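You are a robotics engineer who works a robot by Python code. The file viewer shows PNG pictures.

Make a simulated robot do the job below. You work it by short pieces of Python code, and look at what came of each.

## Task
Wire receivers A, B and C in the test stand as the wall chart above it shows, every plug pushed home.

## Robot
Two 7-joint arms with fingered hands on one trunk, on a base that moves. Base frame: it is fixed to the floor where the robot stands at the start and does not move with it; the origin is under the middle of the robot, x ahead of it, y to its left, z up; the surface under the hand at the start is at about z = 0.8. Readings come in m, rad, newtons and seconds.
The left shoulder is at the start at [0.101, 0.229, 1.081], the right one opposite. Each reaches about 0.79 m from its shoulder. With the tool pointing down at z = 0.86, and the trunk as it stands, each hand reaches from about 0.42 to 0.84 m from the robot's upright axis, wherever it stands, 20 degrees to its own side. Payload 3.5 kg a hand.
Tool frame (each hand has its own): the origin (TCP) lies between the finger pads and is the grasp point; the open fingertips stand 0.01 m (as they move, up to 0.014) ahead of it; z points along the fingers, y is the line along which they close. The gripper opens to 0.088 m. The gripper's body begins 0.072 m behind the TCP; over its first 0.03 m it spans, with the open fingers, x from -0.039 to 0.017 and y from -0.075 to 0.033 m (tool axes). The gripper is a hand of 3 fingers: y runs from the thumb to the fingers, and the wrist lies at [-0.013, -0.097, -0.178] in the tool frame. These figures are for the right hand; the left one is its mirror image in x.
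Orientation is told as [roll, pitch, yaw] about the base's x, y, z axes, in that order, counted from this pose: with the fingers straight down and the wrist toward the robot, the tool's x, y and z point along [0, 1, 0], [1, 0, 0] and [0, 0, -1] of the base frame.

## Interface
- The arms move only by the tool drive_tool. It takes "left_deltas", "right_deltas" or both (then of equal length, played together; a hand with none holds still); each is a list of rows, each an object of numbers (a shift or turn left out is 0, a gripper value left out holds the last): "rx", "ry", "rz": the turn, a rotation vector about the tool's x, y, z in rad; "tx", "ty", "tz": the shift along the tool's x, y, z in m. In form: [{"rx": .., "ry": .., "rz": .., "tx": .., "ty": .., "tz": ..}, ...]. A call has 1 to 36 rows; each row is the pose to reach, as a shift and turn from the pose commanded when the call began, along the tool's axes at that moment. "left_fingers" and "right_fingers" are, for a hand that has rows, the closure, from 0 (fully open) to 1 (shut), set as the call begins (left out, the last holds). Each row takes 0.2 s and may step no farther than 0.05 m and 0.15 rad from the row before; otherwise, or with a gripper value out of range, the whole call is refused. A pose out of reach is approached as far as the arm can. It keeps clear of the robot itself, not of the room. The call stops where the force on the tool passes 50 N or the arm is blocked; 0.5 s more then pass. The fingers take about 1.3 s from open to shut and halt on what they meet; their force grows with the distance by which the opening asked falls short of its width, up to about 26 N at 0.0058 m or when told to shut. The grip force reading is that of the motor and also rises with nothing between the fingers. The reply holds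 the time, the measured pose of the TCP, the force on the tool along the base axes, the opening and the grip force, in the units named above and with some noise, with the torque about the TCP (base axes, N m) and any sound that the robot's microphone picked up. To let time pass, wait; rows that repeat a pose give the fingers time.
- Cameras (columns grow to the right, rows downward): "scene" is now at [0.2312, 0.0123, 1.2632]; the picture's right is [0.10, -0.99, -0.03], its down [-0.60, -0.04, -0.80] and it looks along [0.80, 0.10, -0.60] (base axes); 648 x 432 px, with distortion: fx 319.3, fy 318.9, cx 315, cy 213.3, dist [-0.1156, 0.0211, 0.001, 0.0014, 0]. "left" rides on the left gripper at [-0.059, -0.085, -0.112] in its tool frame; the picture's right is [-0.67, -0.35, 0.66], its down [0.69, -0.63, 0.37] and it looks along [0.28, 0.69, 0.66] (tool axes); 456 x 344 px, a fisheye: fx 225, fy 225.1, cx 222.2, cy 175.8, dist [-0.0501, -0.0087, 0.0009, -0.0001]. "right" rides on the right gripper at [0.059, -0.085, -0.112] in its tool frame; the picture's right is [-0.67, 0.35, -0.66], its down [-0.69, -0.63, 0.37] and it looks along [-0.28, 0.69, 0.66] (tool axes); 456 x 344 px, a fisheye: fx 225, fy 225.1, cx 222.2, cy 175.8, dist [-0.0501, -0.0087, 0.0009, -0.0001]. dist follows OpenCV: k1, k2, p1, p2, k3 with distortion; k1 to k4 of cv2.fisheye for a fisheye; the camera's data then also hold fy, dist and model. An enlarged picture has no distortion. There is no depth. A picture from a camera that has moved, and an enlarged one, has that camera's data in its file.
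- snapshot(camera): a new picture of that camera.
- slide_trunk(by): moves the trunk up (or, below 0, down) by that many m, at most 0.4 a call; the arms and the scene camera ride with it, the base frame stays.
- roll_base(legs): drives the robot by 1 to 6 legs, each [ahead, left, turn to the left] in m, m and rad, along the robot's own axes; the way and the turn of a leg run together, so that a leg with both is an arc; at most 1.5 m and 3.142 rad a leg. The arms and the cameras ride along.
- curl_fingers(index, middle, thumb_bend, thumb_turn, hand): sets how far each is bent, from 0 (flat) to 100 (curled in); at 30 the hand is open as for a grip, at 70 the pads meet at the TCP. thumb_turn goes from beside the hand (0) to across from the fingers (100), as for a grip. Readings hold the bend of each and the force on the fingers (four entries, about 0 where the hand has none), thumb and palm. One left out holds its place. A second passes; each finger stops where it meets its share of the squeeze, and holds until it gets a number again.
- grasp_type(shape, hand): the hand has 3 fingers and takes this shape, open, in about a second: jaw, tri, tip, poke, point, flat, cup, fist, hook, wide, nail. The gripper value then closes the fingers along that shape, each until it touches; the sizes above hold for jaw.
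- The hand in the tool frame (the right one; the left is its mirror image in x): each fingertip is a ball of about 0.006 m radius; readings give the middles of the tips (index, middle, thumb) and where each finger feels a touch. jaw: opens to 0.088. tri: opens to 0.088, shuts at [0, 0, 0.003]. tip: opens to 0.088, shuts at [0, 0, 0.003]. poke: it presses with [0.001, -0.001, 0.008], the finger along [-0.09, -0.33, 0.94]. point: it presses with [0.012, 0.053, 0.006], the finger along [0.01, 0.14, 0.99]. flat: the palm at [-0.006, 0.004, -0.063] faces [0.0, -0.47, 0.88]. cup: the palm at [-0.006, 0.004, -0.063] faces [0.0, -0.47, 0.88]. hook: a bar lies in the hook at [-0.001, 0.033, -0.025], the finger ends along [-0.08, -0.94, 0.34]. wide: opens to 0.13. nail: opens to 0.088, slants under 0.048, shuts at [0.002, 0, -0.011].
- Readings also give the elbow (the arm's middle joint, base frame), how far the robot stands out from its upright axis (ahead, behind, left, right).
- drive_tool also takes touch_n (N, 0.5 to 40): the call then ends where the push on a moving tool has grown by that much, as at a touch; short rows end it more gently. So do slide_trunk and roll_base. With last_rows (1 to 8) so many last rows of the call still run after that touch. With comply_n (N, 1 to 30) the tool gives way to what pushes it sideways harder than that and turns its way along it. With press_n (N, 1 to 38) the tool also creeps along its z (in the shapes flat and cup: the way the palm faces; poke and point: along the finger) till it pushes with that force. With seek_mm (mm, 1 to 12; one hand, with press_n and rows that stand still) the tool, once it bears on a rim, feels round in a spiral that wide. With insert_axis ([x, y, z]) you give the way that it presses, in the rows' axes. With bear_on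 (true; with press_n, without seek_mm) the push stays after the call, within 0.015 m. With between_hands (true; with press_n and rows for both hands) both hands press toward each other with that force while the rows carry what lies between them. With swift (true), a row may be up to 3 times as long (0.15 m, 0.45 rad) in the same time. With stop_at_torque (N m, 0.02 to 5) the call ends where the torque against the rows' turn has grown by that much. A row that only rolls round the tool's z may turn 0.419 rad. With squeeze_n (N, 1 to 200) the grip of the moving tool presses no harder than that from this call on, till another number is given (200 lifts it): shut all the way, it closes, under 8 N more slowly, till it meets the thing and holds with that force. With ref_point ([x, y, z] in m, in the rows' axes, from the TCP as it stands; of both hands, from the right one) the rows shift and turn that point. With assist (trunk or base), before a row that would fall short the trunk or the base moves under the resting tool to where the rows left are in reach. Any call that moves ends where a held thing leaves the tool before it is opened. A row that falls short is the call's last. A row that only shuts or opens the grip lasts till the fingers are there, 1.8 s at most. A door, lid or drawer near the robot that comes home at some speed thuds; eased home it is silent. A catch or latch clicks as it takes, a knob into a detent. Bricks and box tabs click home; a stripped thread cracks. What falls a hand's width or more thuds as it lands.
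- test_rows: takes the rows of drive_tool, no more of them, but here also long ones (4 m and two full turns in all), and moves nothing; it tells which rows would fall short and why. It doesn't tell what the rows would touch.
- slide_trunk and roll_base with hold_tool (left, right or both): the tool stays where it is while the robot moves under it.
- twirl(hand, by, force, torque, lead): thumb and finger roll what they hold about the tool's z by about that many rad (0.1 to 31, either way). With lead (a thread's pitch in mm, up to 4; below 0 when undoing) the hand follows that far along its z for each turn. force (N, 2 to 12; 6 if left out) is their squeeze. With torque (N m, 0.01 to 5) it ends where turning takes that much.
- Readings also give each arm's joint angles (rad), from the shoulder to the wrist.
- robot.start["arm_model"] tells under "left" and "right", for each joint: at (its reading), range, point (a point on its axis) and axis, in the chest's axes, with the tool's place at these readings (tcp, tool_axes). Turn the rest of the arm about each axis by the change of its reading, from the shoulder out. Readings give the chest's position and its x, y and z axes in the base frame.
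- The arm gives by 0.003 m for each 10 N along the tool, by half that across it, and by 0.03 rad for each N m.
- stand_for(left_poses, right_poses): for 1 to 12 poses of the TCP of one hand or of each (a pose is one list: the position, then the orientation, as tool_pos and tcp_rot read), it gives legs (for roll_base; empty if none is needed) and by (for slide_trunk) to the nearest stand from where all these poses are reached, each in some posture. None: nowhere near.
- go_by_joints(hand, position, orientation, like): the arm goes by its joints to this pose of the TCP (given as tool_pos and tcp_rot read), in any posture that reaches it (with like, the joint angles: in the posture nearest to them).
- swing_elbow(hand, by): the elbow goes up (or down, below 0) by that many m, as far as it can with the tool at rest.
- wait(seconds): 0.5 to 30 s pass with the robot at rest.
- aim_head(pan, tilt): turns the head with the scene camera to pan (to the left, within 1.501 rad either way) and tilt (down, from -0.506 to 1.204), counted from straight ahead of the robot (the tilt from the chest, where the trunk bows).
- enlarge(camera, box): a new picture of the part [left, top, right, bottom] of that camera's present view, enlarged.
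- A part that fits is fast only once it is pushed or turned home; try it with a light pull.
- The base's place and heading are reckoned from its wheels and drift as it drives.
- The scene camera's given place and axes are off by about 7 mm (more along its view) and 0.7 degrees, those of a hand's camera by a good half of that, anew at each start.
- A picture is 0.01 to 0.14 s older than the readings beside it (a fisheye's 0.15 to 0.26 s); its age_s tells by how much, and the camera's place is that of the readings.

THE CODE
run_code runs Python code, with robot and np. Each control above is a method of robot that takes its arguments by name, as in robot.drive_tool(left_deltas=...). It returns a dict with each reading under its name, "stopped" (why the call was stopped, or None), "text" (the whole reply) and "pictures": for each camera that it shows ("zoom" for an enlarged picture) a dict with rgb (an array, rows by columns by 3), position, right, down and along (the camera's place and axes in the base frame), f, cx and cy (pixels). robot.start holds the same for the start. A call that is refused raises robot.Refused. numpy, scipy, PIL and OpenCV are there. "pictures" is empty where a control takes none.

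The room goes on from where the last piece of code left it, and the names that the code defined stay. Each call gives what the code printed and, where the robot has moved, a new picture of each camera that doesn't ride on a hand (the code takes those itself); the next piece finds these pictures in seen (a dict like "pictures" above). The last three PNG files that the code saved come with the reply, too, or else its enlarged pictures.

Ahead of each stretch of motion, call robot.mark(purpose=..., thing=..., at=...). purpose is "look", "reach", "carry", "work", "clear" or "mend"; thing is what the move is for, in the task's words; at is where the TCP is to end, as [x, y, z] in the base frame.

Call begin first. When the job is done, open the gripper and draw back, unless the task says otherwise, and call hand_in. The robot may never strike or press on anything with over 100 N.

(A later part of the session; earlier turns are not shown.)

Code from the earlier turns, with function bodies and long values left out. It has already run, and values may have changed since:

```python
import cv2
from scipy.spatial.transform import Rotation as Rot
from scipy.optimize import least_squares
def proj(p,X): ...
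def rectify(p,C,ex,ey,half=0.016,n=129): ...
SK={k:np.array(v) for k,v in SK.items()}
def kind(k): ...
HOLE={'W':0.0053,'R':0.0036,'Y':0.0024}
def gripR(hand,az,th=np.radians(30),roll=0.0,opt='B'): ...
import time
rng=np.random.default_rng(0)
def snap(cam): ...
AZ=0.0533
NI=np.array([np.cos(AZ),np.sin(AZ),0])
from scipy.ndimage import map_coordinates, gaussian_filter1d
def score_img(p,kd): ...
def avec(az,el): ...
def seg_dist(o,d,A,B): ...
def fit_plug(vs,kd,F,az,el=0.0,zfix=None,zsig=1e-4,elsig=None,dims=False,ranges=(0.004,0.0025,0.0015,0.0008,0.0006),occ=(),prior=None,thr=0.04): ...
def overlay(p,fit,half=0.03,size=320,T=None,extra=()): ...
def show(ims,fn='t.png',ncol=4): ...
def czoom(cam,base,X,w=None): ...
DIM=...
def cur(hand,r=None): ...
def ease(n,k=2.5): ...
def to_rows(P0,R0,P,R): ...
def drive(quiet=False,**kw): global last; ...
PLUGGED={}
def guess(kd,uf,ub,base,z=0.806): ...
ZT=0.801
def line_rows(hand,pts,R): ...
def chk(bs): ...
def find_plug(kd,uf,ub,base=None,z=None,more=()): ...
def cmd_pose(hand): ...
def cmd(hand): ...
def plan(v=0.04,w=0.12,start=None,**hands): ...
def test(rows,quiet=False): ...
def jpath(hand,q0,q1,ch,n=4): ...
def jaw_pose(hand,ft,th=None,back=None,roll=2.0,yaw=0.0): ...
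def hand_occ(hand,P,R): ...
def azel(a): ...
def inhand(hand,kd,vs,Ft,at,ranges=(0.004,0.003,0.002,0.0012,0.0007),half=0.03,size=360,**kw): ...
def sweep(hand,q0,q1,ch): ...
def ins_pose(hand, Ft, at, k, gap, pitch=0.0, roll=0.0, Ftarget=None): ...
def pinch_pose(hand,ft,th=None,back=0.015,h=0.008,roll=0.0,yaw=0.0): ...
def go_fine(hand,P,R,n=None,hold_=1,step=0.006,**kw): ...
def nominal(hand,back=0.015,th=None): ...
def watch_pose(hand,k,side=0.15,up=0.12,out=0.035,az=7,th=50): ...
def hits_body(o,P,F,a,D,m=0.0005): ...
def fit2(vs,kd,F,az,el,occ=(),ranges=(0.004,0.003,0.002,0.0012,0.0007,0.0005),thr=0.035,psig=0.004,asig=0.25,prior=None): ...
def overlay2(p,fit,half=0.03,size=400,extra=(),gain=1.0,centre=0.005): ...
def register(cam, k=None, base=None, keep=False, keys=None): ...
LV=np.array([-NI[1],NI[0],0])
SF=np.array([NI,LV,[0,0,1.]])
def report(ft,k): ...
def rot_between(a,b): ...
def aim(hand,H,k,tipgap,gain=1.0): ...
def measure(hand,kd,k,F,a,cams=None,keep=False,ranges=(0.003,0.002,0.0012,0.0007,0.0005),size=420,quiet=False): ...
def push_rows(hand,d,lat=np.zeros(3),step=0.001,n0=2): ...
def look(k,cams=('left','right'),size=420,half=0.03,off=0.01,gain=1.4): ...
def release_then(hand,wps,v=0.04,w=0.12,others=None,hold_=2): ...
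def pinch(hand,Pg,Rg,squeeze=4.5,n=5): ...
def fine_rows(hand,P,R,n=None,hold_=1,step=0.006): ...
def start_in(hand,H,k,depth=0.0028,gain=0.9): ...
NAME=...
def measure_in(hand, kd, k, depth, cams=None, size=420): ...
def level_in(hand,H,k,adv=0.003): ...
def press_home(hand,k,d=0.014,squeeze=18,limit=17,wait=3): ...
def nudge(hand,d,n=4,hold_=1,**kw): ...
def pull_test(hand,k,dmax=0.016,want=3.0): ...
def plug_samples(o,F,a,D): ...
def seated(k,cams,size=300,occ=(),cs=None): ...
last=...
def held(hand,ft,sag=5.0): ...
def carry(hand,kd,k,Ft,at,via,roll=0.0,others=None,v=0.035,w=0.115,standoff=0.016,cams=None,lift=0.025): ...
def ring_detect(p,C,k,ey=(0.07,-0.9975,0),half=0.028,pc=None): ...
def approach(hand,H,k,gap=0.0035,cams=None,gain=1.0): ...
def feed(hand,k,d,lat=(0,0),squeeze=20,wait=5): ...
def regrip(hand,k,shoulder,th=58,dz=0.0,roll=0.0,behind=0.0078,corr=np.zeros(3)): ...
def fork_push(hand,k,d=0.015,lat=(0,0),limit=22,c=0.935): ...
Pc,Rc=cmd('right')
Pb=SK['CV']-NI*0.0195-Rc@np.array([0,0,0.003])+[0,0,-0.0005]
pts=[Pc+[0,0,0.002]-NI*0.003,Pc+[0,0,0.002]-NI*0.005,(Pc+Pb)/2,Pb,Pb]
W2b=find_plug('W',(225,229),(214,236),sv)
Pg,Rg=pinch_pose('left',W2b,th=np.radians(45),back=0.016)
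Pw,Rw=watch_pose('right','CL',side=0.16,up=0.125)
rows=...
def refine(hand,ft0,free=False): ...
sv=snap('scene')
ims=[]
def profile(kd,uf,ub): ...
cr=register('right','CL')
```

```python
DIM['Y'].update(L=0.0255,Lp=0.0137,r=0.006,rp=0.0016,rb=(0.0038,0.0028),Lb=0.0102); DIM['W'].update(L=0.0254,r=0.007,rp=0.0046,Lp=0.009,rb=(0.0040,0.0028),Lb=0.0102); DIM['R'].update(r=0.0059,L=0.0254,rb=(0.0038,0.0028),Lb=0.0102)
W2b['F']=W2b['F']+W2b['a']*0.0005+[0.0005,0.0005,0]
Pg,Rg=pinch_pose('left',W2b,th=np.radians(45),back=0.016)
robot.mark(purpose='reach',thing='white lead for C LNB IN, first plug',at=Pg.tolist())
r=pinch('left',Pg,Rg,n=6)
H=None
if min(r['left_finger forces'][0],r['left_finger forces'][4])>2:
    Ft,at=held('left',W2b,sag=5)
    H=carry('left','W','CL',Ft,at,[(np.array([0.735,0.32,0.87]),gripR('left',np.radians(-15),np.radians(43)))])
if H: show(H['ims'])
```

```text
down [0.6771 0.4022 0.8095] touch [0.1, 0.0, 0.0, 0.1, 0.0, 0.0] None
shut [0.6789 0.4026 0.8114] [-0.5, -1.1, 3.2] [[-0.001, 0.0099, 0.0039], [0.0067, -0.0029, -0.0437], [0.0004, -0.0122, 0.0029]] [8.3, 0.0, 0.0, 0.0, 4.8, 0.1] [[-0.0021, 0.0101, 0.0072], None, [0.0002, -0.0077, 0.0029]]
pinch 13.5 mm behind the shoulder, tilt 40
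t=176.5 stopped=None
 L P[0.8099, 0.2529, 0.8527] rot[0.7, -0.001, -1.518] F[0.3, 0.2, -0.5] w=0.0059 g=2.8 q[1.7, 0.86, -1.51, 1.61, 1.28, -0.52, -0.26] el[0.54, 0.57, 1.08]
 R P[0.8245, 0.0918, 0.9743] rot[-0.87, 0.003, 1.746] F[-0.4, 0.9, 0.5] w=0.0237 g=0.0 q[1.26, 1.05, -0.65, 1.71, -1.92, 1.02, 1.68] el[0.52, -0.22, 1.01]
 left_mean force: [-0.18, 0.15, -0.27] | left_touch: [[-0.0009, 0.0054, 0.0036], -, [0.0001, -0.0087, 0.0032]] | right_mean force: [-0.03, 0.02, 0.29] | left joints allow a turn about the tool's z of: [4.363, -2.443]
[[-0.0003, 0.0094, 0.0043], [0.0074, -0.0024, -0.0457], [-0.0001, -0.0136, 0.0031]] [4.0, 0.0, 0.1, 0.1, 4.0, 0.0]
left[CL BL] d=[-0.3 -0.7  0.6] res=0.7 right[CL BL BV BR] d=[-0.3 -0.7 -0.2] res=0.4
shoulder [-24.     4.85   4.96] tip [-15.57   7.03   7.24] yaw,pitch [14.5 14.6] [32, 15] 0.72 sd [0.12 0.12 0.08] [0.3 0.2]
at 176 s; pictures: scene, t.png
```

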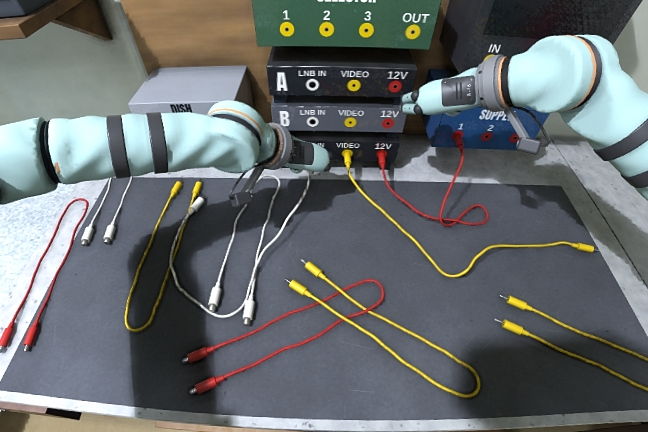

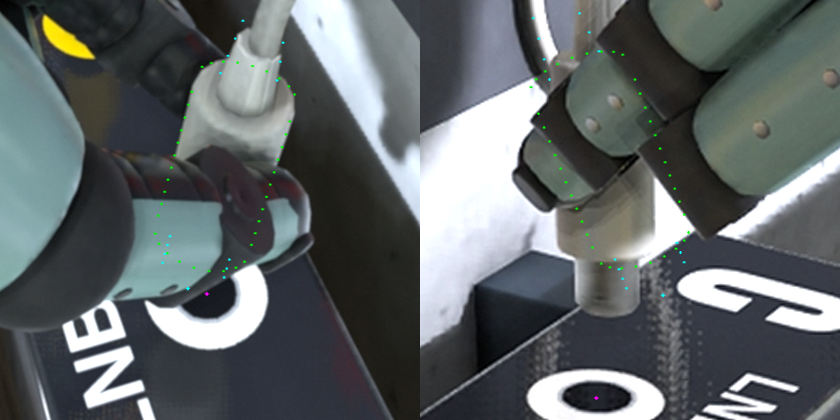

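```python
def samples_fast(o,F,a,D):
    v=o-F+a*D['L']/2; vp=v-a*(v@a); e1=vp/np.linalg.norm(vp); e2=np.cross(a,e1)
    s=np.r_[-np.linspace(0.06,0.94,14)*D['L'],np.linspace(0.0015,D['Lp']-0.002,6),-D['L']-np.linspace(0.002,D['Lb']-0.001,5)]
    r=np.r_[np.full(14,D['r']),np.full(6,D['rp']),np.linspace(D['rb'][0]-0.0002,D['rb'][1],5)]
    c=F+s[:,None]*a; P=np.vstack([c+r[:,None]*e2,c-r[:,None]*e2]); T=np.tile(a,(len(P),1)); tag=np.tile(np.r_[np.zeros(14),np.full(6,3),np.full(5,4)],2)
    t=np.linspace(-1.2,1.2,9)[:,None]; Ps=[P];Ts=[T];tg=[tag]
    for C,sg,rr,g in ((F,1,D['r']-0.0003,1),(F-a*D['L'],-1,D['r']-0.0003,2),(F+a*(D['Lp']-0.0004),1,D['rp']*0.8,5)):
        u=(-1 if (o-C)@a*sg>0 else 1)*e1*np.cos(t)+e2*np.sin(t); Ps.append(C+rr*u); Ts.append(np.cross(a,u)); tg.append(np.full(9,g))
    return np.vstack(Ps),np.vstack(Ts),np.concatenate(tg)
def coarse(vs,kd,C0,back0,az0,el0,occ,sig=(0.0012,0.0012,0.0012,0.002,0.06,0.09),iters=7,N=220):
    D=DIM[kd]; Gs=[]
    for p in vs:
        ppm=p['f']/np.linalg.norm(C0-p['position'])/1000; lv=[]
        for sm in (0.55,0.25):
            I=np.log(p['rgb'].astype(np.float32)+25); s=max(0.8,sm*ppm); I=cv2.GaussianBlur(I,(0,0),s)
            lv.append((cv2.Sobel(I,cv2.CV_32F,1,0)/8*s,cv2.Sobel(I,cv2.CV_32F,0,1)/8*s))
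        Gs.append(lv)
    def pose(x): a=avec(az0+x[4],el0+x[5]); return C0+x[:3]+a*(back0+x[3]),a
    def vis(p,x):
        F,a=pose(x); o=np.array(p['position']); P,T,tag=samples_fast(o,F,a,D); d=P-o; dl=np.linalg.norm(d,axis=1); d/=dl[:,None]
        ok=~((tag>2)&hits_body(o,P,F,a,D,0.0002))
        for A_,B_,r_ in occ:
            dd,ss=seg_dist(o,d,A_,B_); ok&=~((dd<r_)&(ss<dl+0.002))
        return ok
    mu=np.zeros(6); sig=np.array(sig); cov=np.diag((sig*1.3)**2)
    for it in range(iters):
        oks=[vis(p,mu) for p in vs]; X=rng.multivariate_normal(mu,cov,N); X[0]=mu; sc=[]
        for x in X:
            F,a=pose(x); tot=-0.25*((x/sig)**2).sum()
            for p,G,ok in zip(vs,Gs,oks):
                P,T,tag=samples_fast(np.array(p['position']),F,a,D); P=P[ok];T=T[ok]
                uv=proj(p,np.vstack([P,P+T*2e-4])); t=uv[len(P):]-uv[:len(P)]; uv=uv[:len(P)]; t/=np.linalg.norm(t,axis=1)[:,None]+1e-12
                gx,gy=G[int(it>=3)]; i=np.clip(np.round(uv).astype(int),0,[gx.shape[1]-1,gx.shape[0]-1]); gx=gx[i[:,1],i[:,0]]; gy=gy[i[:,1],i[:,0]]
                gn=np.sqrt(((gx*t[:,1:]-gy*t[:,:1])**2).mean(1)); gt=np.sqrt(((gx*t[:,:1]+gy*t[:,1:])**2).mean(1))
                tot+=np.tanh(np.maximum(gn-1.5*gt,0)/0.1).sum()
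            sc.append(tot)
        el_=X[np.argsort(sc)[-N//10:]]; mu=el_.mean(0); cov=np.cov(el_.T)*1.2+np.diag((sig*0.06)**2)
    return pose(mu)
src=None
_score=score_img
def fit2(vs,kd,F,az,el,occ=(),ranges=(0.004,0.003,0.002,0.0012,0.0007,0.0005),thr=0.035,psig=0.004,asig=0.25,prior=None):
    D=DIM[kd]; x=np.r_[F,az,el]; x0=x.copy(); SI=[score_img(p,kd) for p in vs]
    LU=[0.8*np.log(p['rgb'].astype(np.float32).mean(2)+25) for p in vs]
    def model(x,p):
        P,T,tag,C=plug_samples(np.array(p['position']),x[:3],avec(x[3],x[4]),D)
        uv=proj(p,P); t=proj(p,P+T*2e-4)-uv; n=np.c_[t[:,1],-t[:,0]]; n/=np.linalg.norm(n,axis=1)[:,None]+1e-12
        n*=np.sign(((uv-proj(p,C))*n).sum(1))[:,None]
        return uv,n,tag,P
    for rg in ranges:
        T=[]
        for p,S,Lu in zip(vs,SI,LU):
            uv,n,tag,P=model(x,p); o=np.array(p['position']); ppm=np.linalg.norm(proj(p,P[0]+n[0,0]*1e-3*np.array(p['right'])+n[0,1]*1e-3*np.array(p['down']))-uv[0])*1e3
            m=max(rg*ppm,2.0); s=np.arange(-m-2,m+2.01,0.25); Q=uv[:,None,:]+s[None,:,None]*n[:,None,:]
            g=-gaussian_filter1d(map_coordinates(S,[Q[...,1],Q[...,0]],order=1,mode='nearest'),3.0,axis=1,order=1)*4
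            g2=abs(gaussian_filter1d(map_coordinates(Lu,[Q[...,1],Q[...,0]],order=1,mode='nearest'),3.0,axis=1,order=1))*4
            u_=(tag==3)|(kd=='W')|((tag==1)&(g.max(1)<0.06))
            g[u_]=g2[u_]; g[:,:8]=0;g[:,-8:]=0
            i=np.argmax(g*np.exp(-0.5*(s/m)**2),1); gm=g[np.arange(len(i)),i]
            H,W=S.shape; ok=(gm>thr)&(i>8)&(i<len(s)-9)&(uv[:,0]>3)&(uv[:,0]<W-4)&(uv[:,1]>3)&(uv[:,1]<H-4)
            if rg>0.0013: ok&=tag!=3
            d=P-o; dl=np.linalg.norm(d,axis=1); d=d/dl[:,None]; a=avec(x[3],x[4]); B=x[:3]-a*D['L']
            dd,_=seg_dist(o,d,B-a*0.001,B-a*0.012); ok&=~((tag==2)&(dd<0.0045))
            ok&=~((tag>2)&hits_body(o,P,x[:3],a,D))
            for A_,B_,r_ in occ:
                dd,ss=seg_dist(o,d,A_,B_); ok&=~((dd<r_)&(ss<dl+0.002))
            T.append((uv+s[i][:,None]*n,ok,ppm,tag))
        def f(x):
            res=[]
            for p,(tu,ok,ppm,tag) in zip(vs,T):
                uv,n,_,_=model(x,p); res.append((((uv-tu)*n).sum(1)/max(0.00012*ppm,0.4,rg*ppm*0.15)*np.array([1,.7,.7,1,.6])[tag])[ok])
            return np.concatenate(res)
        def ff(x):
            r=f(x); r=np.sign(r)*np.sqrt(np.log1p(r**2))
            return np.concatenate([r,(x[:3]-x0[:3])/psig,(x[3:5]-x0[3:5])/asig]+([prior(x)] if prior else []))
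        so=least_squares(ff,x,x_scale=[1e-3]*3+[.05]*2,max_nfev=25); x=so.x
    sd=np.sqrt(np.diag(np.linalg.inv(so.jac.T@so.jac))); r=f(x)
    return dict(F=x[:3],az=x[3],el=x[4],a=avec(x[3],x[4]),r=D['r'],L=D['L'],sd=sd,n=[int(t[1].sum()) for t in T],inl=float((abs(r)<2).mean()),T=T,kd=kd)
def pinch_pt(hand):
    P,R=cur(hand); tp=np.array(last[hand+'_fingertips']); return P+R@np.array([0,(tp[0,1]+tp[2,1])/2,0.0038])
def measure(hand,kd,k,F,a,cams=None,keep=False,ranges=None,size=400,quiet=False,sig=None):
    cams=cams or ['left','right']; cs=[register(c,k,keep=keep) for c in cams]
    if not quiet: print(' '.join(c.info for c in cs))
    vs=[c(F,45 if n==hand else None) for c,n in zip(cs,cams)]; P,R=cur(hand); occ=hand_occ(hand,P,R)[:2]
    back=(F-pinch_pt(hand))@a
    F,a=coarse(vs,kd,F-a*back,back,*azel(a),occ,**({'sig':sig} if sig else {}))
    H=fit2(vs,kd,F,*azel(a),occ=occ,ranges=(0.0012,0.0008,0.0005)); report(H,k)
    H['ims']=[overlay2(v,H,size=size,extra=[SK[k]],gain=1.0 if kd=='W' else 1.3) for v in vs]; H['vs']=vs
    return H
P1,R1=cur('left'); t=time.time()
H=measure('left','W','CL',P1+R1@Ft,R1@at); print(time.time()-t); show(H['ims'])
```

```text
left[CL BL] d=[-0.3 -0.7  0.6] res=0.7 right[CL BL BV BR] d=[-0.3 -0.7 -0.2] res=0.4
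shoulder [-24.11   0.12   1.74] tip [-15.14  -0.46   2.21] yaw,pitch [-3.7  3. ] [31, 41] 0.92 sd [0.08 0.11 0.06] [0.3 0.2]
20.36235499382019
at 176 s; pictures: t.png
```

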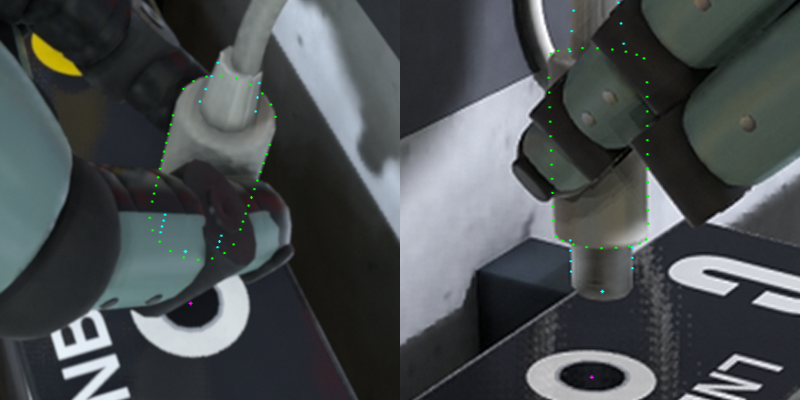

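```python
import types
def ring_detect(p,C,k,ey=(0.07,-0.9975,0),half=0.028,pc=None):
    pc=pc or p; n=int(round(2*half/0.00025))+1
    im,g=rectify(dict(pc,rgb=p['rgb']),C,ey,[0,0,-1],half,n); f=im.astype(np.float32); kd=kind(k)
    s=np.maximum({'W':f.min(2),'R':f[...,0]-np.maximum(f[...,1],f[...,2]),'Y':np.minimum(f[...,0],f[...,1])-f[...,2]}[kd],0)
    m=52; t=np.arange(-m,m+1)*0.00025; U,V=np.meshgrid(t,t); rr=np.hypot(U,V)
    T=cv2.GaussianBlur(((rr<0.01)&(rr>HOLE[kd])).astype(np.float32),(0,0),1.5)
    masks=[rr<0.0128]+[(rr<0.0128)&(U*np.cos(a)+V*np.sin(a)<0.002) for a in np.arange(8)*np.pi/4]
    best=(None,0)
    for mi,mask in enumerate(masks):
        r=np.nan_to_num(cv2.matchTemplate(s,T,cv2.TM_CCOEFF_NORMED,mask=mask.astype(np.float32)),nan=-1,posinf=-1,neginf=-1)
        j,i=np.unravel_index(np.argmax(r),r.shape); sc=float(r[j,i])-(0.04 if mi else 0)
        if not(0<i<r.shape[1]-1 and 0<j<r.shape[0]-1) or sc<best[1]: continue
        di=0.5*(r[j,i-1]-r[j,i+1])/(r[j,i-1]-2*r[j,i]+r[j,i+1]); dj=0.5*(r[j-1,i]-r[j+1,i])/(r[j-1,i]-2*r[j,i]+r[j+1,i])
        X=np.array(C)+(-half+(i+di+m)*0.00025)*np.array(ey)+(-half+(j+dj+m)*0.00025)*np.array([0,0,-1])
        best=(proj(pc,X)[0],sc)
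        if mi==0 and sc>0.94: break
    return best
SMALL=(0.0008,0.0008,0.0008,0.0006,0.025,0.035)
def approach(hand,H,k,gap=0.0035,cams=None,gain=1.0):
    P,R,Hp=aim(hand,H,k,gap,gain); rows=fine_rows(hand,P,R,hold_=2)
    if not test(rows,quiet=True): return None
    robot.mark(purpose='carry',thing='plug for '+NAME[k],at=P.tolist())
    r=drive(quiet=True,**rows); print('approach err',np.round(SF@(cur(hand)[0]-P)*1e3,1),r['stopped'],np.round(r[hand+'_joint angles'],2),r[hand+'_finger forces'])
    return measure(hand,H['kd'],k,Hp['F']+cur(hand)[0]-P,Hp['a'],cams=cams,sig=SMALL)
H=approach('left',H,'CL'); show(H['ims'])
```

```text
approach err [-1.5 -0.8  1.2] None [ 1.73  0.82 -1.52  1.54  1.35 -0.56 -0.23] [3.9, 0.0, 0.1, 0.1, 4.1, 0.0]
left[BL AR] d=[-0.1 -0.2 -0.5] res=0.1 right[CL BL BV BR] d=[-0.5 -0.7  0. ] res=0.3
shoulder [-13.43  -0.31   0.58] tip [-4.46 -0.42  1.26] yaw,pitch [-0.7  4.4] [31, 44] 0.97 sd [0.06 0.08 0.05] [0.3 0.2]
at 179 s; pictures: scene, t.png
```

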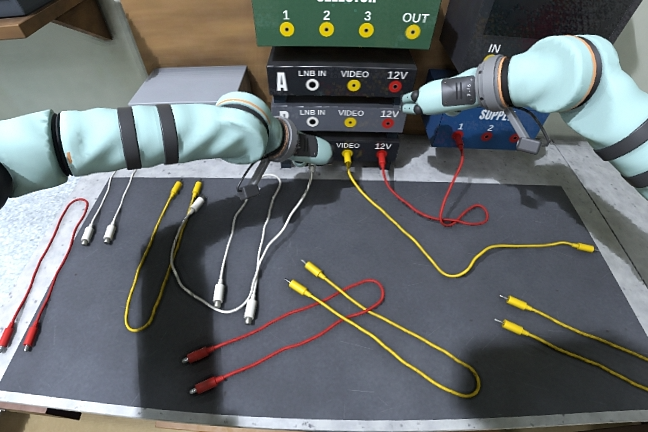

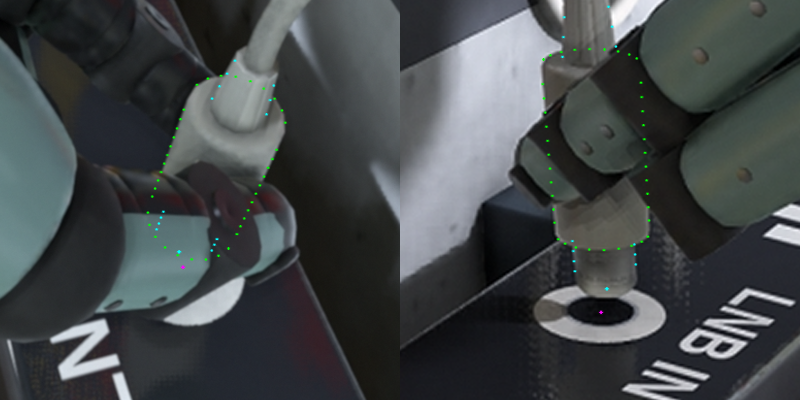

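```python
def start_in(hand,H,k,depth=0.006,gain=1.0,touch=5.0):
    tipw=H['F']+H['a']*DIM[H['kd']]['Lp']; tip=SF@(tipw-SK[k]); P0,R0=cur(hand)
    s=(tipw-pinch_pt(hand))@H['a']; pin=SF@(tipw-H['a']*s-SK[k])
    l1=-(LV*tip[1]+np.array([0,0,tip[2]]))*gain; l2=-(LV*pin[1]+np.array([0,0,pin[2]]))*gain
    pre=max(0,-tip[0]-0.002); pts=[P0+l1*0.7+NI*pre*0.5,P0+l1+NI*pre]; d=depth-tip[0]
    n=int(np.ceil((d-pre)/0.0012))
    for i in range(n):
        x=pre+(d-pre)*(i+1)/n; f=np.clip((x+tip[0]-0.002)/0.003,0,1); pts.append(P0+l1+(l2-l1)*f+NI*x)
    robot.mark(purpose='work',thing='plug into '+NAME[k],at=pts[-1].tolist())
    r=drive(quiet=True,**{hand+'_deltas':line_rows(hand,pts+[pts[-1]],R0)},touch_n=touch)
    print('start_in moved',np.round(SF@(cur(hand)[0]-P0)*1e3,1),'wanted',np.round(SF@(pts[-1]-P0)*1e3,1),r['stopped'] and 'TOUCH','F',np.round(SF@r[hand+'_contact_force'],1),r[hand+'_finger forces'],r.get('heard'))
    return dict(H,F=H['F']+cur(hand)[0]-P0)
Hp=start_in('left',H,'CL')
def check_in(hand,Hp,k,cams=None):
    return measure(hand,Hp['kd'],k,Hp['F']-NI*0.001,NI,cams=cams,quiet=True,sig=(0.0012,0.001,0.001,0.0015,0.04,0.06))
H=check_in('left',Hp,'CL'); show(H['ims'])
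```

```text
start_in moved [ 8.1 -1.2 -2.5] wanted [10.5  0.1  0.5] TOUCH F [-2.5  0.6 -0.5] [5.7, 0.1, 0.0, 0.1, 5.4, 0.0] None
shoulder [-6.13 -0.54 -0.72] tip [ 2.83 -0.37  0.17] yaw,pitch [1.1 5.7] [29, 36] 0.95 sd [0.07 0.09 0.06] [0.3 0.2]
at 182 s; pictures: scene, t.png
```

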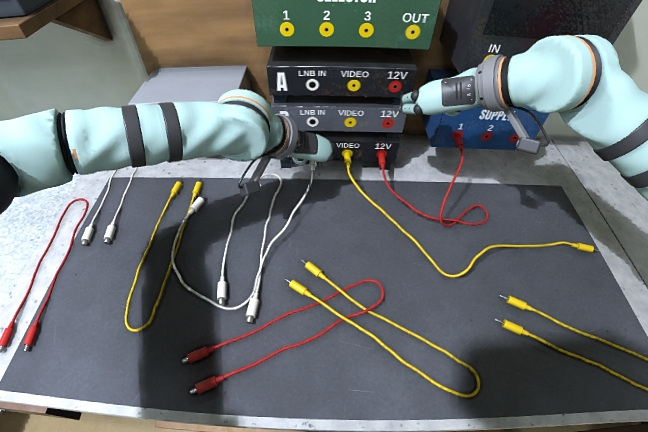

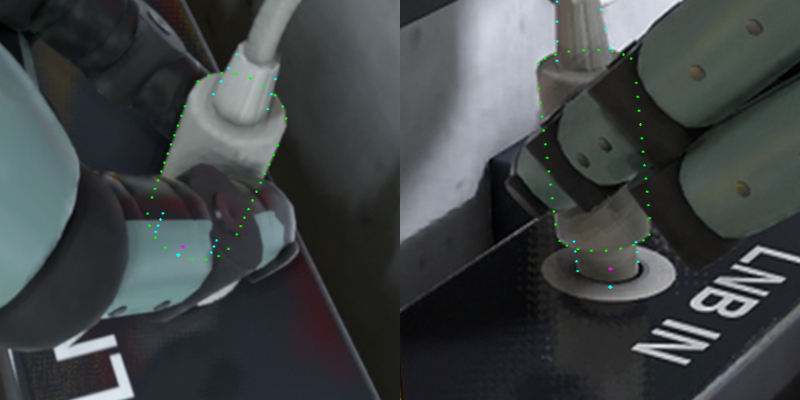

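```python
def pinch_off(hand,H,k):
    s=(H['F']-pinch_pt(hand))@H['a']; o=SF@(H['F']-H['a']*s-SK[k]); return -o[1],-o[2]
def grip_angle(hand):
    P,R=cur(hand); tp=np.array(last[hand+'_fingertips']); tc=last.get(hand+'_touch')
    if not tc or tc[0] is None or tc[2] is None: return None
    return [round(float(-(R@(np.array(tc[i])-tp[i]))[2]*1e3),1) for i in (0,2)]
lat=pinch_off('left',H,'CL'); print(lat)
ok=feed('left','CL',0.004,lat=lat,squeeze=14,wait=3); print('contacts below tip centres, mm',grip_angle('left'))
H=check_in('left',dict(H,F=H['F']+NI*0.003),'CL'); show(H['ims'])
```

```text
(np.float64(0.0007844250541063237), np.float64(0.002033536793635493))
feed moved [3.7 1.9 3. ] | None | F [-6.3  1.4 -0.7] g 13.8 [14.5, 0.1, 0.0, 0.0, 15.4, 0.0] [[-0.0039, 0.0082, 0.0038], [0.007, -0.002, -0.0488], [-0.0009, -0.0118, 0.0027]] [[-0.0029, 0.0053, 0.0041], None, [-0.0019, -0.009, 0.0022]] []
contacts below tip centres, mm [-0.4, 0.2]
shoulder [-5.38 -0.08 -0.25] tip [ 3.6  -0.53  0.16] yaw,pitch [-2.8  2.6] [33, 46] 0.96 sd [0.07 0.07 0.04] [0.2 0.1]
at 183 s; pictures: scene, t.png
```

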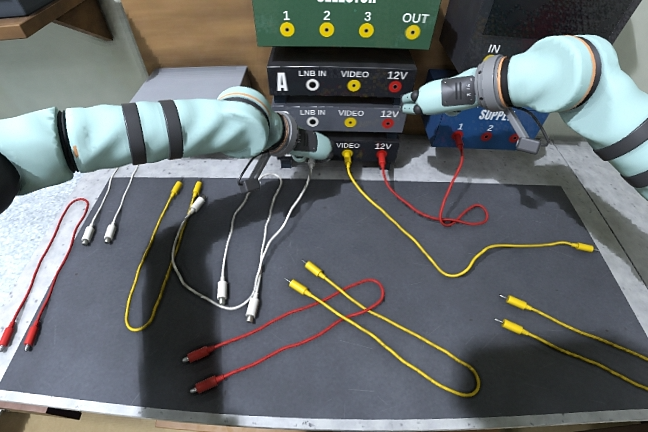

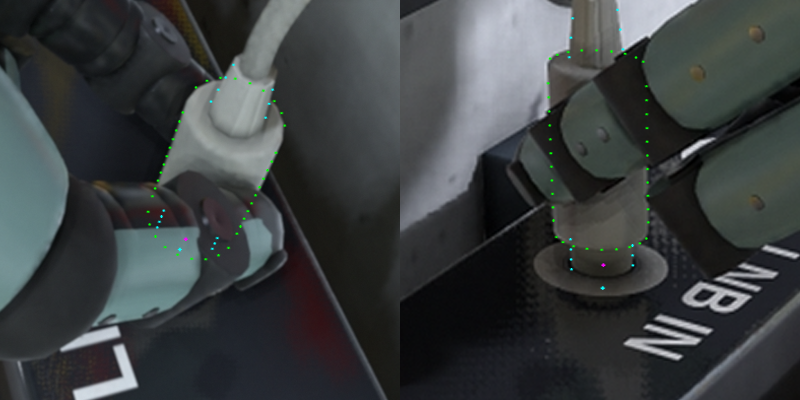

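```python
def press(hand,k,d,lat=(0,0),squeeze=22,wait=3,limit=18,step=0.0013):
    P0,R0=cur(hand); robot.mark(purpose='work',thing='press the plug home in '+NAME[k],at=(P0+NI*0.006).tolist())
    n=int(np.ceil(d/step)); v=NI*d+LV*lat[0]+np.array([0,0,lat[1]])
    pts=[P0]*wait+[P0+v*(i+1)/n for i in range(n)]
    r=drive(quiet=True,**{hand+'_deltas':line_rows(hand,pts+[pts[-1]]*2,R0),hand+'_fingers':1.0},squeeze_n=squeeze,touch_n=limit)
    print('press moved',np.round(SF@(cur(hand)[0]-P0)*1e3,1),'|',r['stopped'] and r['stopped'][:60],'| F',np.round(force(hand),1),r[hand+'_finger forces'],r[hand+'_fingertips'],grip_angle(hand),r.get('heard'))
    return 'snap' in r['text']
def force(hand): return SF@np.array(last.get(hand+'_mean force') or last[hand+'_contact_force'])
ok=press('left','CL',0.010,lat=(0,0.001))
H=check_in('left',dict(H,F=SK['CL']-NI*(0.0 if ok else 0.003)),'CL'); show(H['ims'])
```

```text
press moved [ 4.1 -3.2  2.9] | None | F [-19.4  -0.9   0. ] [22.0, 0.0, 0.0, 0.0, 25.2, 0.0] [[-0.0017, 0.0085, 0.004], [0.007, -0.002, -0.0488], [-0.0072, -0.0114, 0.002]] [0.1, -0.4] None
shoulder [-3.77 -1.56  0.13] tip [ 5.12 -0.18  0.06] yaw,pitch [ 8.8 -0.5] [26, 35] 0.95 sd [0.1  0.14 0.08] [0.4 0.2]
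at 186 s; pictures: scene, t.png
```

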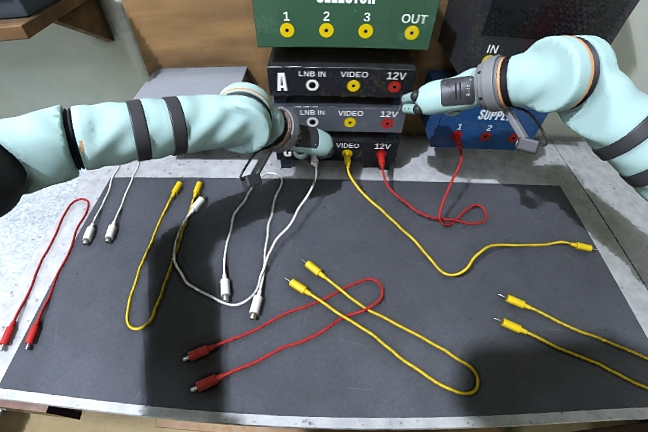

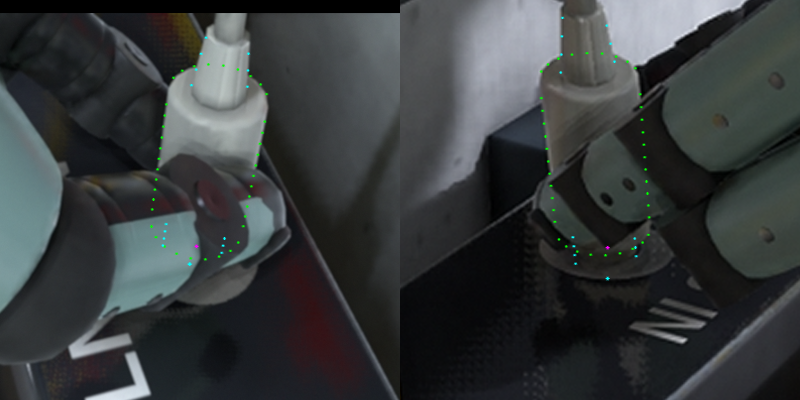

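```python
ok=nudge('left',[0.0005,0.004,0],n=4,hold_=2); print(force('left'),grip_angle('left'))
H=check_in('left',dict(H,F=SK['CL']-NI*(0.0 if ok else 0.003)),'CL'); show(H['ims'])
```

```text
moved [ 1.9  2.3 -0.2] | None | F [-16.5  -8.5   0.6] [26.4, 0.0, 0.0, 0.0, 21.7, 0.0] [[-0.0009, 0.0095, 0.0045], [0.007, -0.002, -0.0488], [-0.0078, -0.0095, 0.0015]] []
[-16.7792  -7.7972  -0.3   ] [0.1, 0.1]
shoulder [-3.71 -1.34  0.06] tip [ 5.2  -0.12 -0.16] yaw,pitch [ 7.8 -1.4] [28, 34] 0.97 sd [0.1  0.14 0.08] [0.4 0.2]
at 188 s; pictures: scene, t.png
```

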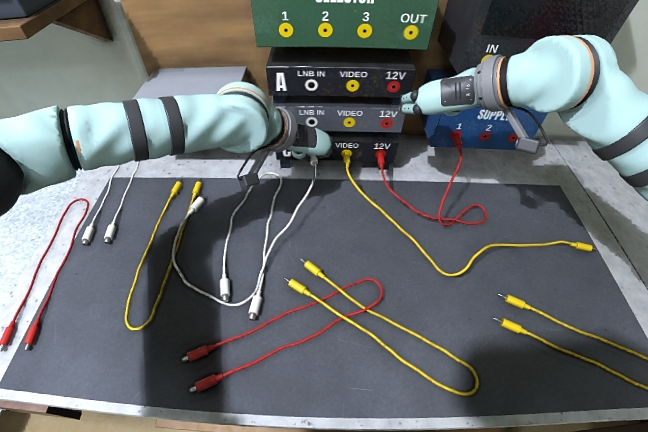

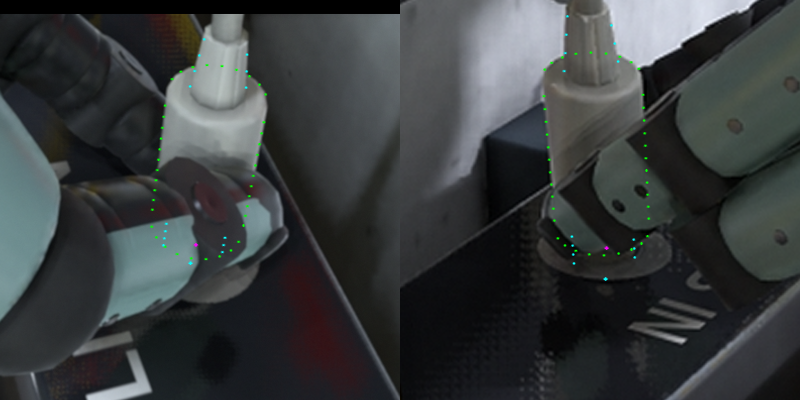

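```python
def regrip(hand,k,shoulder,th=58,dz=-0.0003,roll=0.0,behind=0.0075,unload=0.0):
    kd=kind(k); Pc,Rc=cmd(hand); P0,R0=cur(hand); tz=np.array([0,0,0.003])
    Rb=gripR(hand,AZ,np.radians(th),roll); C=SK[k]+NI*(shoulder-DIM[kd]['L']-behind)+[0,0,dz]
    Pb=C-Rb@tz; C0=SK[k]+NI*min((P0+R0@tz-SK[k])@NI-unload,(Pc+Rc@tz-SK[k])@NI)
    dv=Rot.from_matrix(Rb@Rc.T).as_rotvec(); n=max(4,int(np.ceil(np.linalg.norm(dv)/0.09))+1)
    P=[(C0-Rc@tz+Pc)/2,C0-Rc@tz]; R=[Rc]*2
    for f in ease(n,1.6)[0]:
        Rf=Rot.from_rotvec(dv*f).as_matrix()@Rc; P.append(C0+(C-C0)*f-Rf@tz); R.append(Rf)
    rows={hand+'_deltas':to_rows(Pc,Rc,P+[P[-1]],R+[R[-1]])}
    if not test(rows,quiet=True): return None
    robot.mark(purpose='work',thing='press the plug home in '+NAME[k],at=Pb.tolist())
    r=drive(quiet=True,**rows,**{hand+'_fingers':0.72 if kd=='W' else 0.76})
    print('regrip err',np.round(SF@(cur(hand)[0]-Pb)*1e3,1),r['stopped'],np.round(r[hand+'_joint angles'],2),r[hand+'_finger forces'])
    return Pb
def close_boot(hand,Pb,squeeze=7.9,n=4):
    P0,R0=cur(hand); d=Pb-P0
    r=drive(quiet=True,**{hand+'_deltas':line_rows(hand,[P0+d*0.6]+[P0+d]*n,R0),hand+'_fingers':1.0},squeeze_n=squeeze)
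    print('boot err',np.round(SF@(cur(hand)[0]-Pb)*1e3,1),'F',np.round(force(hand),1),r[hand+'_finger forces'],r[hand+'_fingertips'],grip_angle(hand))
Pb=regrip('left','CL',-0.0038,unload=0.002)
ims=look('CL',off=0.025,half=0.035,gain=1.1)
close_boot('left',Pb,squeeze=8)
show(ims+look('CL',off=0.025,half=0.035,gain=1.1),ncol=2)
```

```text
regrip err [-1.2  0.5  0.6] None [ 1.42  0.85 -1.27  1.74  0.6  -0.63  0.02] [0.0, 0.1, 0.0, 0.1, 0.0, 0.1]
boot err [ 0.4 -1.3 -0.4] F [-2.5  0.3  0.7] [7.3, 0.0, 0.0, 0.1, 7.2, 0.1] [[-0.0007, 0.0059, 0.0034], [0.0074, -0.0032, -0.048], [0.0, -0.0073, 0.0027]] [0.9, 2.1]
at 193 s; pictures: scene, t.png
```

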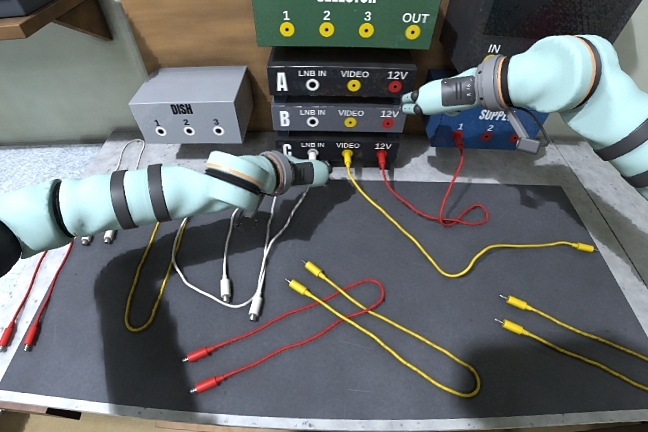

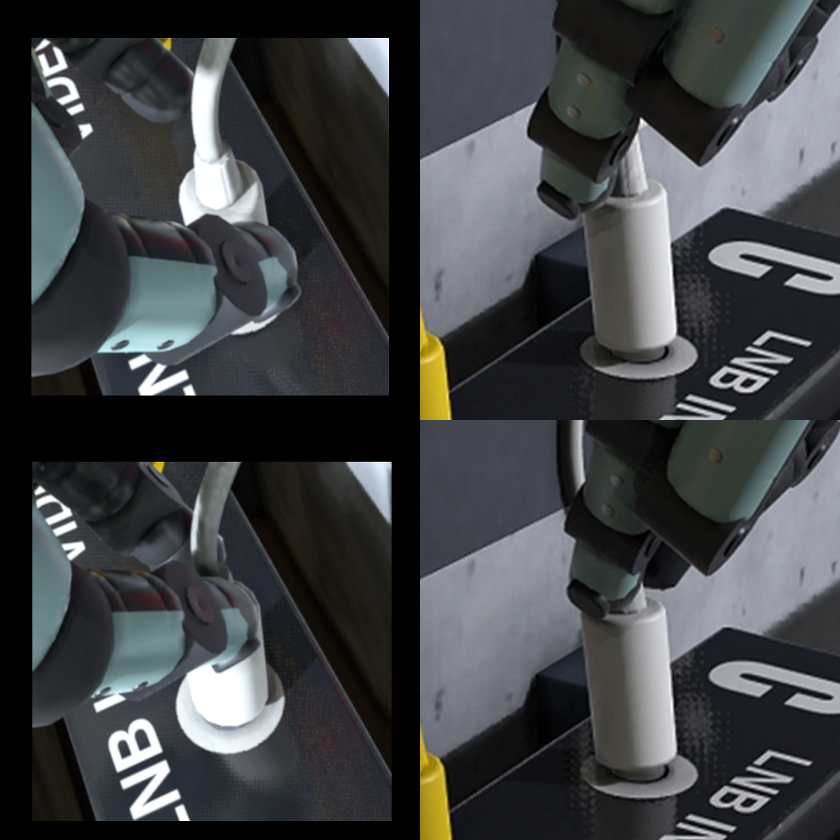

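```python
ok=press('left','CL',0.011,lat=(0.001,0.0005),squeeze=10,wait=0,limit=22)
H=check_in('left',dict(H,F=SK['CL']-NI*(0.0 if ok else 0.003)),'CL') if False else None
def pose_in(hand,k,shoulder,cams=None,size=400):
    kd=kind(k); cams=cams or ['left','right']; cs=[register(c,k) for c in cams]; F=SK[k]+NI*shoulder
    vs=[c(F-NI*0.01,45 if n==hand else None) for c,n in zip(cs,cams)]; P,R=cur(hand); occ=hand_occ(hand,P,R)[:2]
    F,a=coarse(vs,kd,F+NI*0.006,-0.006,AZ,0.02,occ,sig=(0.0015,0.0004,0.0004,0.0001,0.06,0.06),iters=6,N=160)
    def prior(x):
        a=avec(x[3],x[4]); s=((SK[k]-x[:3])@NI)/(a@NI)+0.002; return (SF@(x[:3]+a*s-SK[k]))[1:]/0.0005
    H=fit2(vs,kd,F,*azel(a),occ=occ,ranges=(0.0012,0.0008,0.0005),prior=prior); report(H,k)
    H['ims']=[overlay2(v,H,size=size,centre=0.012,gain=1.0 if kd=='W' else 1.3) for v in vs]; return H
H=pose_in('left','CL',-0.0005 if ok else -0.0035); show(H['ims'])
```

```text
press moved [5.6 1.9 1.5] | None | F [-15.2   0.8   0.8] [11.8, 0.1, 0.1, 0.1, 15.0, 0.1] [[-0.0065, 0.0058, 0.003], [0.0073, -0.002, -0.0485], [-0.0014, -0.006, 0.0025]] [-0.4, 0.5] None
shoulder [-2.79 -0.18 -0.95] tip [ 6.11 -0.15  0.35] yaw,pitch [0.2 8.3] [27, 53] 0.97 sd [0.07 0.06 0.04] [0.3 0.2]
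at 195 s; pictures: scene, t.png
```

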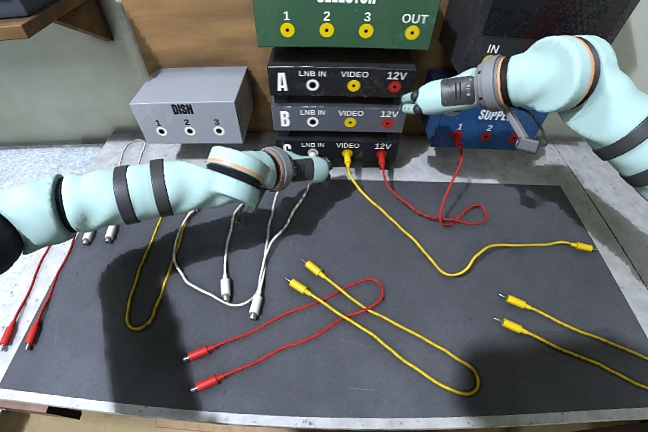

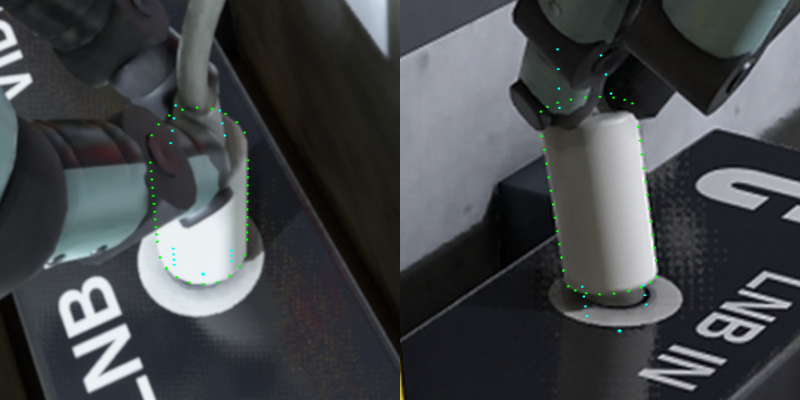

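```python
ok=nudge('left',[0.003,0,0.0055],n=5,hold_=2); print(force('left'),grip_angle('left'))
H=pose_in('left','CL',-0.0005 if ok else -0.0025); show(H['ims'])
```

```text
moved [ 2.8 -2.6  5.8] | None | F [-12.6   0.8   1.2] [10.6, 0.0, 0.0, 0.0, 13.4, 0.0] [[-0.0063, 0.0048, 0.0042], [0.0073, -0.002, -0.0485], [-0.0027, -0.0069, 0.0019]] ['heard: snap']
[-12.7162   0.5983   0.79  ] [0.1, 2.0]
shoulder [-0.04 -0.09 -0.35] tip [ 8.95 -0.11 -0.01] yaw,pitch [-0.1  2.2] [31, 50] 0.96 sd [0.1  0.07 0.04] [0.3 0.2]
at 197 s; pictures: scene, t.png
```

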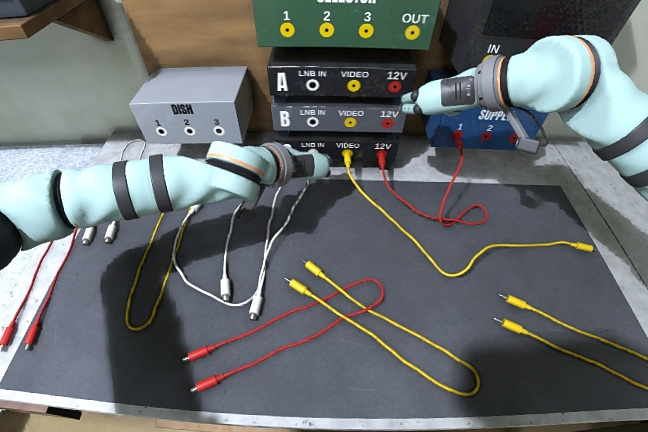

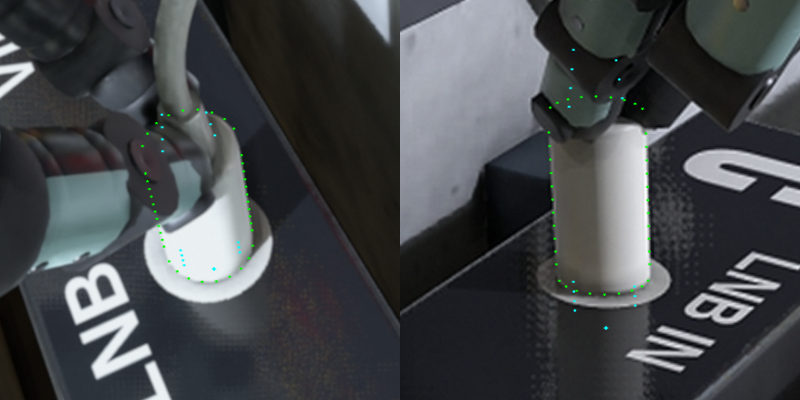

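```python
PLUGGED['CL']='W2b'
def pull_test(hand,k,extra=0.0035):
    P0,R0=cur(hand); Pc,Rc=cmd(hand); f0=-force(hand)[0]; tp=np.array(last[hand+'_fingertips']); s=1 if hand=='right' else -1
    defl=R0@np.array([(tp[0,0]+tp[2,0])/2,0,0])   # how far the tips are bent aside
    back=(Pc-P0)@NI-defl@NI+extra
    d=[-back,0,(P0-Pc)[2]*0+defl[2]*0.8]
    robot.mark(purpose='work',thing='light pull on the plug in '+NAME[k],at=P0.tolist())
    n=max(3,int(np.ceil(back/0.0028))); v=SF.T@np.array(d); pts=[P0+v*(i+1)/n for i in range(n)]
    r=drive(quiet=True,**{hand+'_deltas':line_rows(hand,pts+[pts[-1]]*2,R0)})
    print('pull',np.round(np.array(d)*1e3,1),'moved',np.round(SF@(cur(hand)[0]-P0)*1e3,1),r['stopped'],'F',np.round(force(hand),1),r[hand+'_finger forces'],r[hand+'_fingertips'],r.get('heard'))
pull_test('left','CL')
H=pose_in('left','CL',-0.0003); show(H['ims'])
```

```text
pull [-12.3   0.   -3. ] moved [-6.   1.4 -6. ] None F [-0.1 -1.3  1.3] [0.0, 0.0, 0.1, 0.0, 0.0, 0.0] [[-0.002, 0.0006, 0.0022], [0.0067, -0.0025, -0.046], [0.004, -0.0013, 0.0007]] None
shoulder [-0.69  0.37 -0.6 ] tip [ 8.19 -0.78  0.31] yaw,pitch [-7.4  5.8] [36, 57] 0.95 sd [0.07 0.06 0.03] [0.2 0.1]
at 199 s; pictures: scene, t.png
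```

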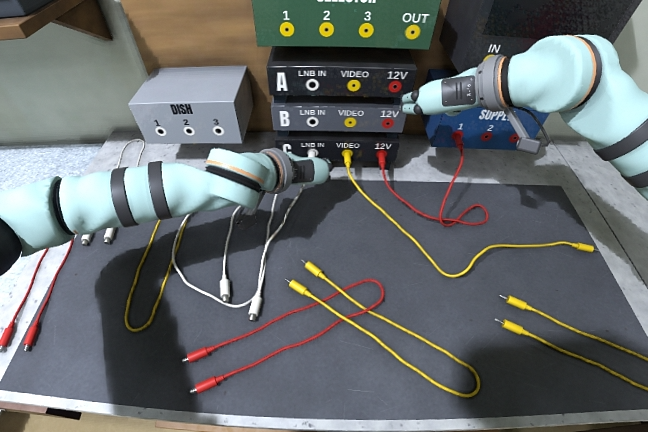

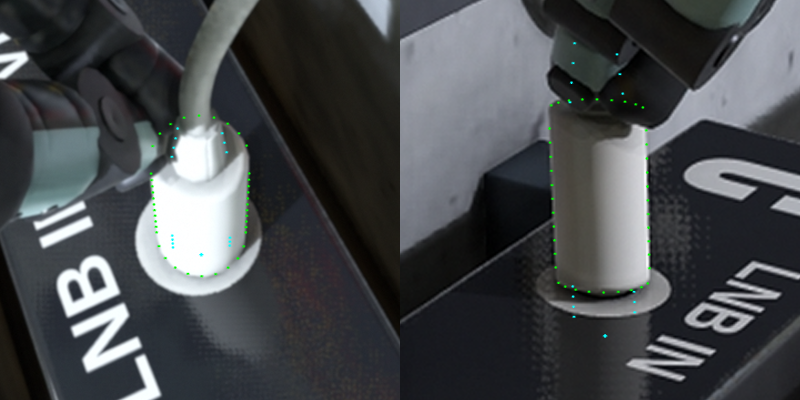

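```python
Rb=gripR('left',AZ,np.radians(58)); Pb=SK['CL']+NI*(-0.0005-DIM['W']['L']-0.009)-Rb@np.array([0,0,0.003])
P0,R0=cur('left'); print(SF@(Pb-P0))
robot.mark(purpose='clear',thing='white plug in C LNB IN',at=Pb.tolist())
r=drive(quiet=True,left_deltas=line_rows('left',[P0,(P0+Pb)/2,Pb,Pb],R0),left_fingers=0.74)
H=pose_in('left','CL',-0.0005); show(H['ims'])
```

```text
[-0.0009  0.0006 -0.0006]
shoulder [-0.81  0.15 -0.46] tip [ 8.1  -0.79  0.45] yaw,pitch [-6.   5.8] [4, 60] 0.97 sd [0.11 0.34 0.2 ] [0.9 0.5]
at 200 s; pictures: scene, t.png
```

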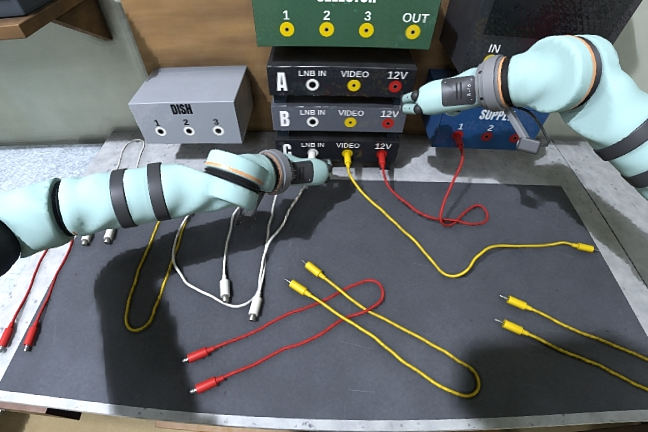

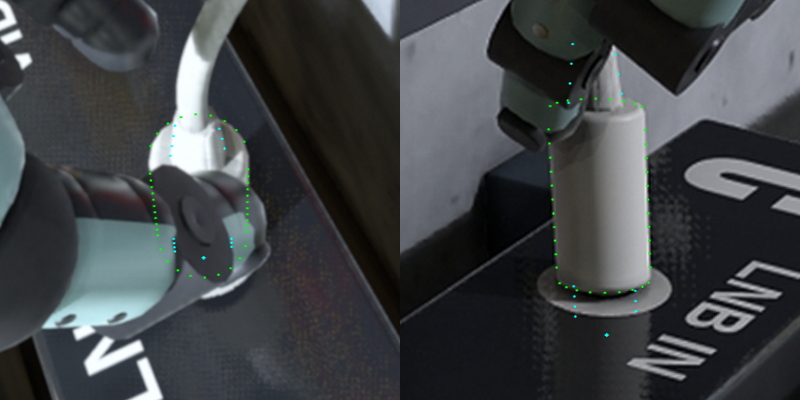

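```python
def boot_pose(H,R,behind=0.0078):
    return H['F']-H['a']*(DIM[H['kd']]['L']+behind)-R@np.array([0,0,0.003])
def axis_off(H,k,behind=0.0078):
    o=SF@(H['F']-H['a']*(DIM[H['kd']]['L']+behind)-SK[k]); return -o[1],-o[2]
Pb=boot_pose(H,cur('left')[1]); lat=axis_off(H,'CL'); print(lat)
robot.mark(purpose='mend',thing='white plug in C LNB IN',at=Pb.tolist())
close_boot('left',Pb,squeeze=8)
ok=press('left','CL',0.007,lat=(lat[0],lat[1]+0.0015),squeeze=10,wait=0,limit=15)
H=pose_in('left','CL',-0.0003); show(H['ims'])
```

```text
(np.float64(-0.0036029797782146295), np.float64(0.003810191381863448))
boot err [ 0.5  0.3 -0.5] F [-1.  -1.   0.5] [4.6, 0.0, 0.0, 0.0, 7.9, 0.0] [[-0.0084, 0.0004, 0.0023], [0.0071, -0.0022, -0.0436], [-0.0001, -0.0081, 0.0034]] [-3.1, 0.2]
press moved [ 2.  -5.7  3.3] | None | F [-14.5   1.5  -5.8] [15.2, 0.0, 0.0, 0.0, 0.0, 0.0] [[-0.0029, -0.003, 0.0007], [0.0066, -0.001, -0.0481], [0.0012, -0.0066, 0.0023]] None None
shoulder [ 0.38 -0.2   0.61] tip [ 9.18  0.14 -1.24] yaw,pitch [  2.2 -11.8] [14, 64] 0.96 sd [0.16 0.17 0.07] [2.2 0.9]
at 204 s; pictures: scene, t.png
```

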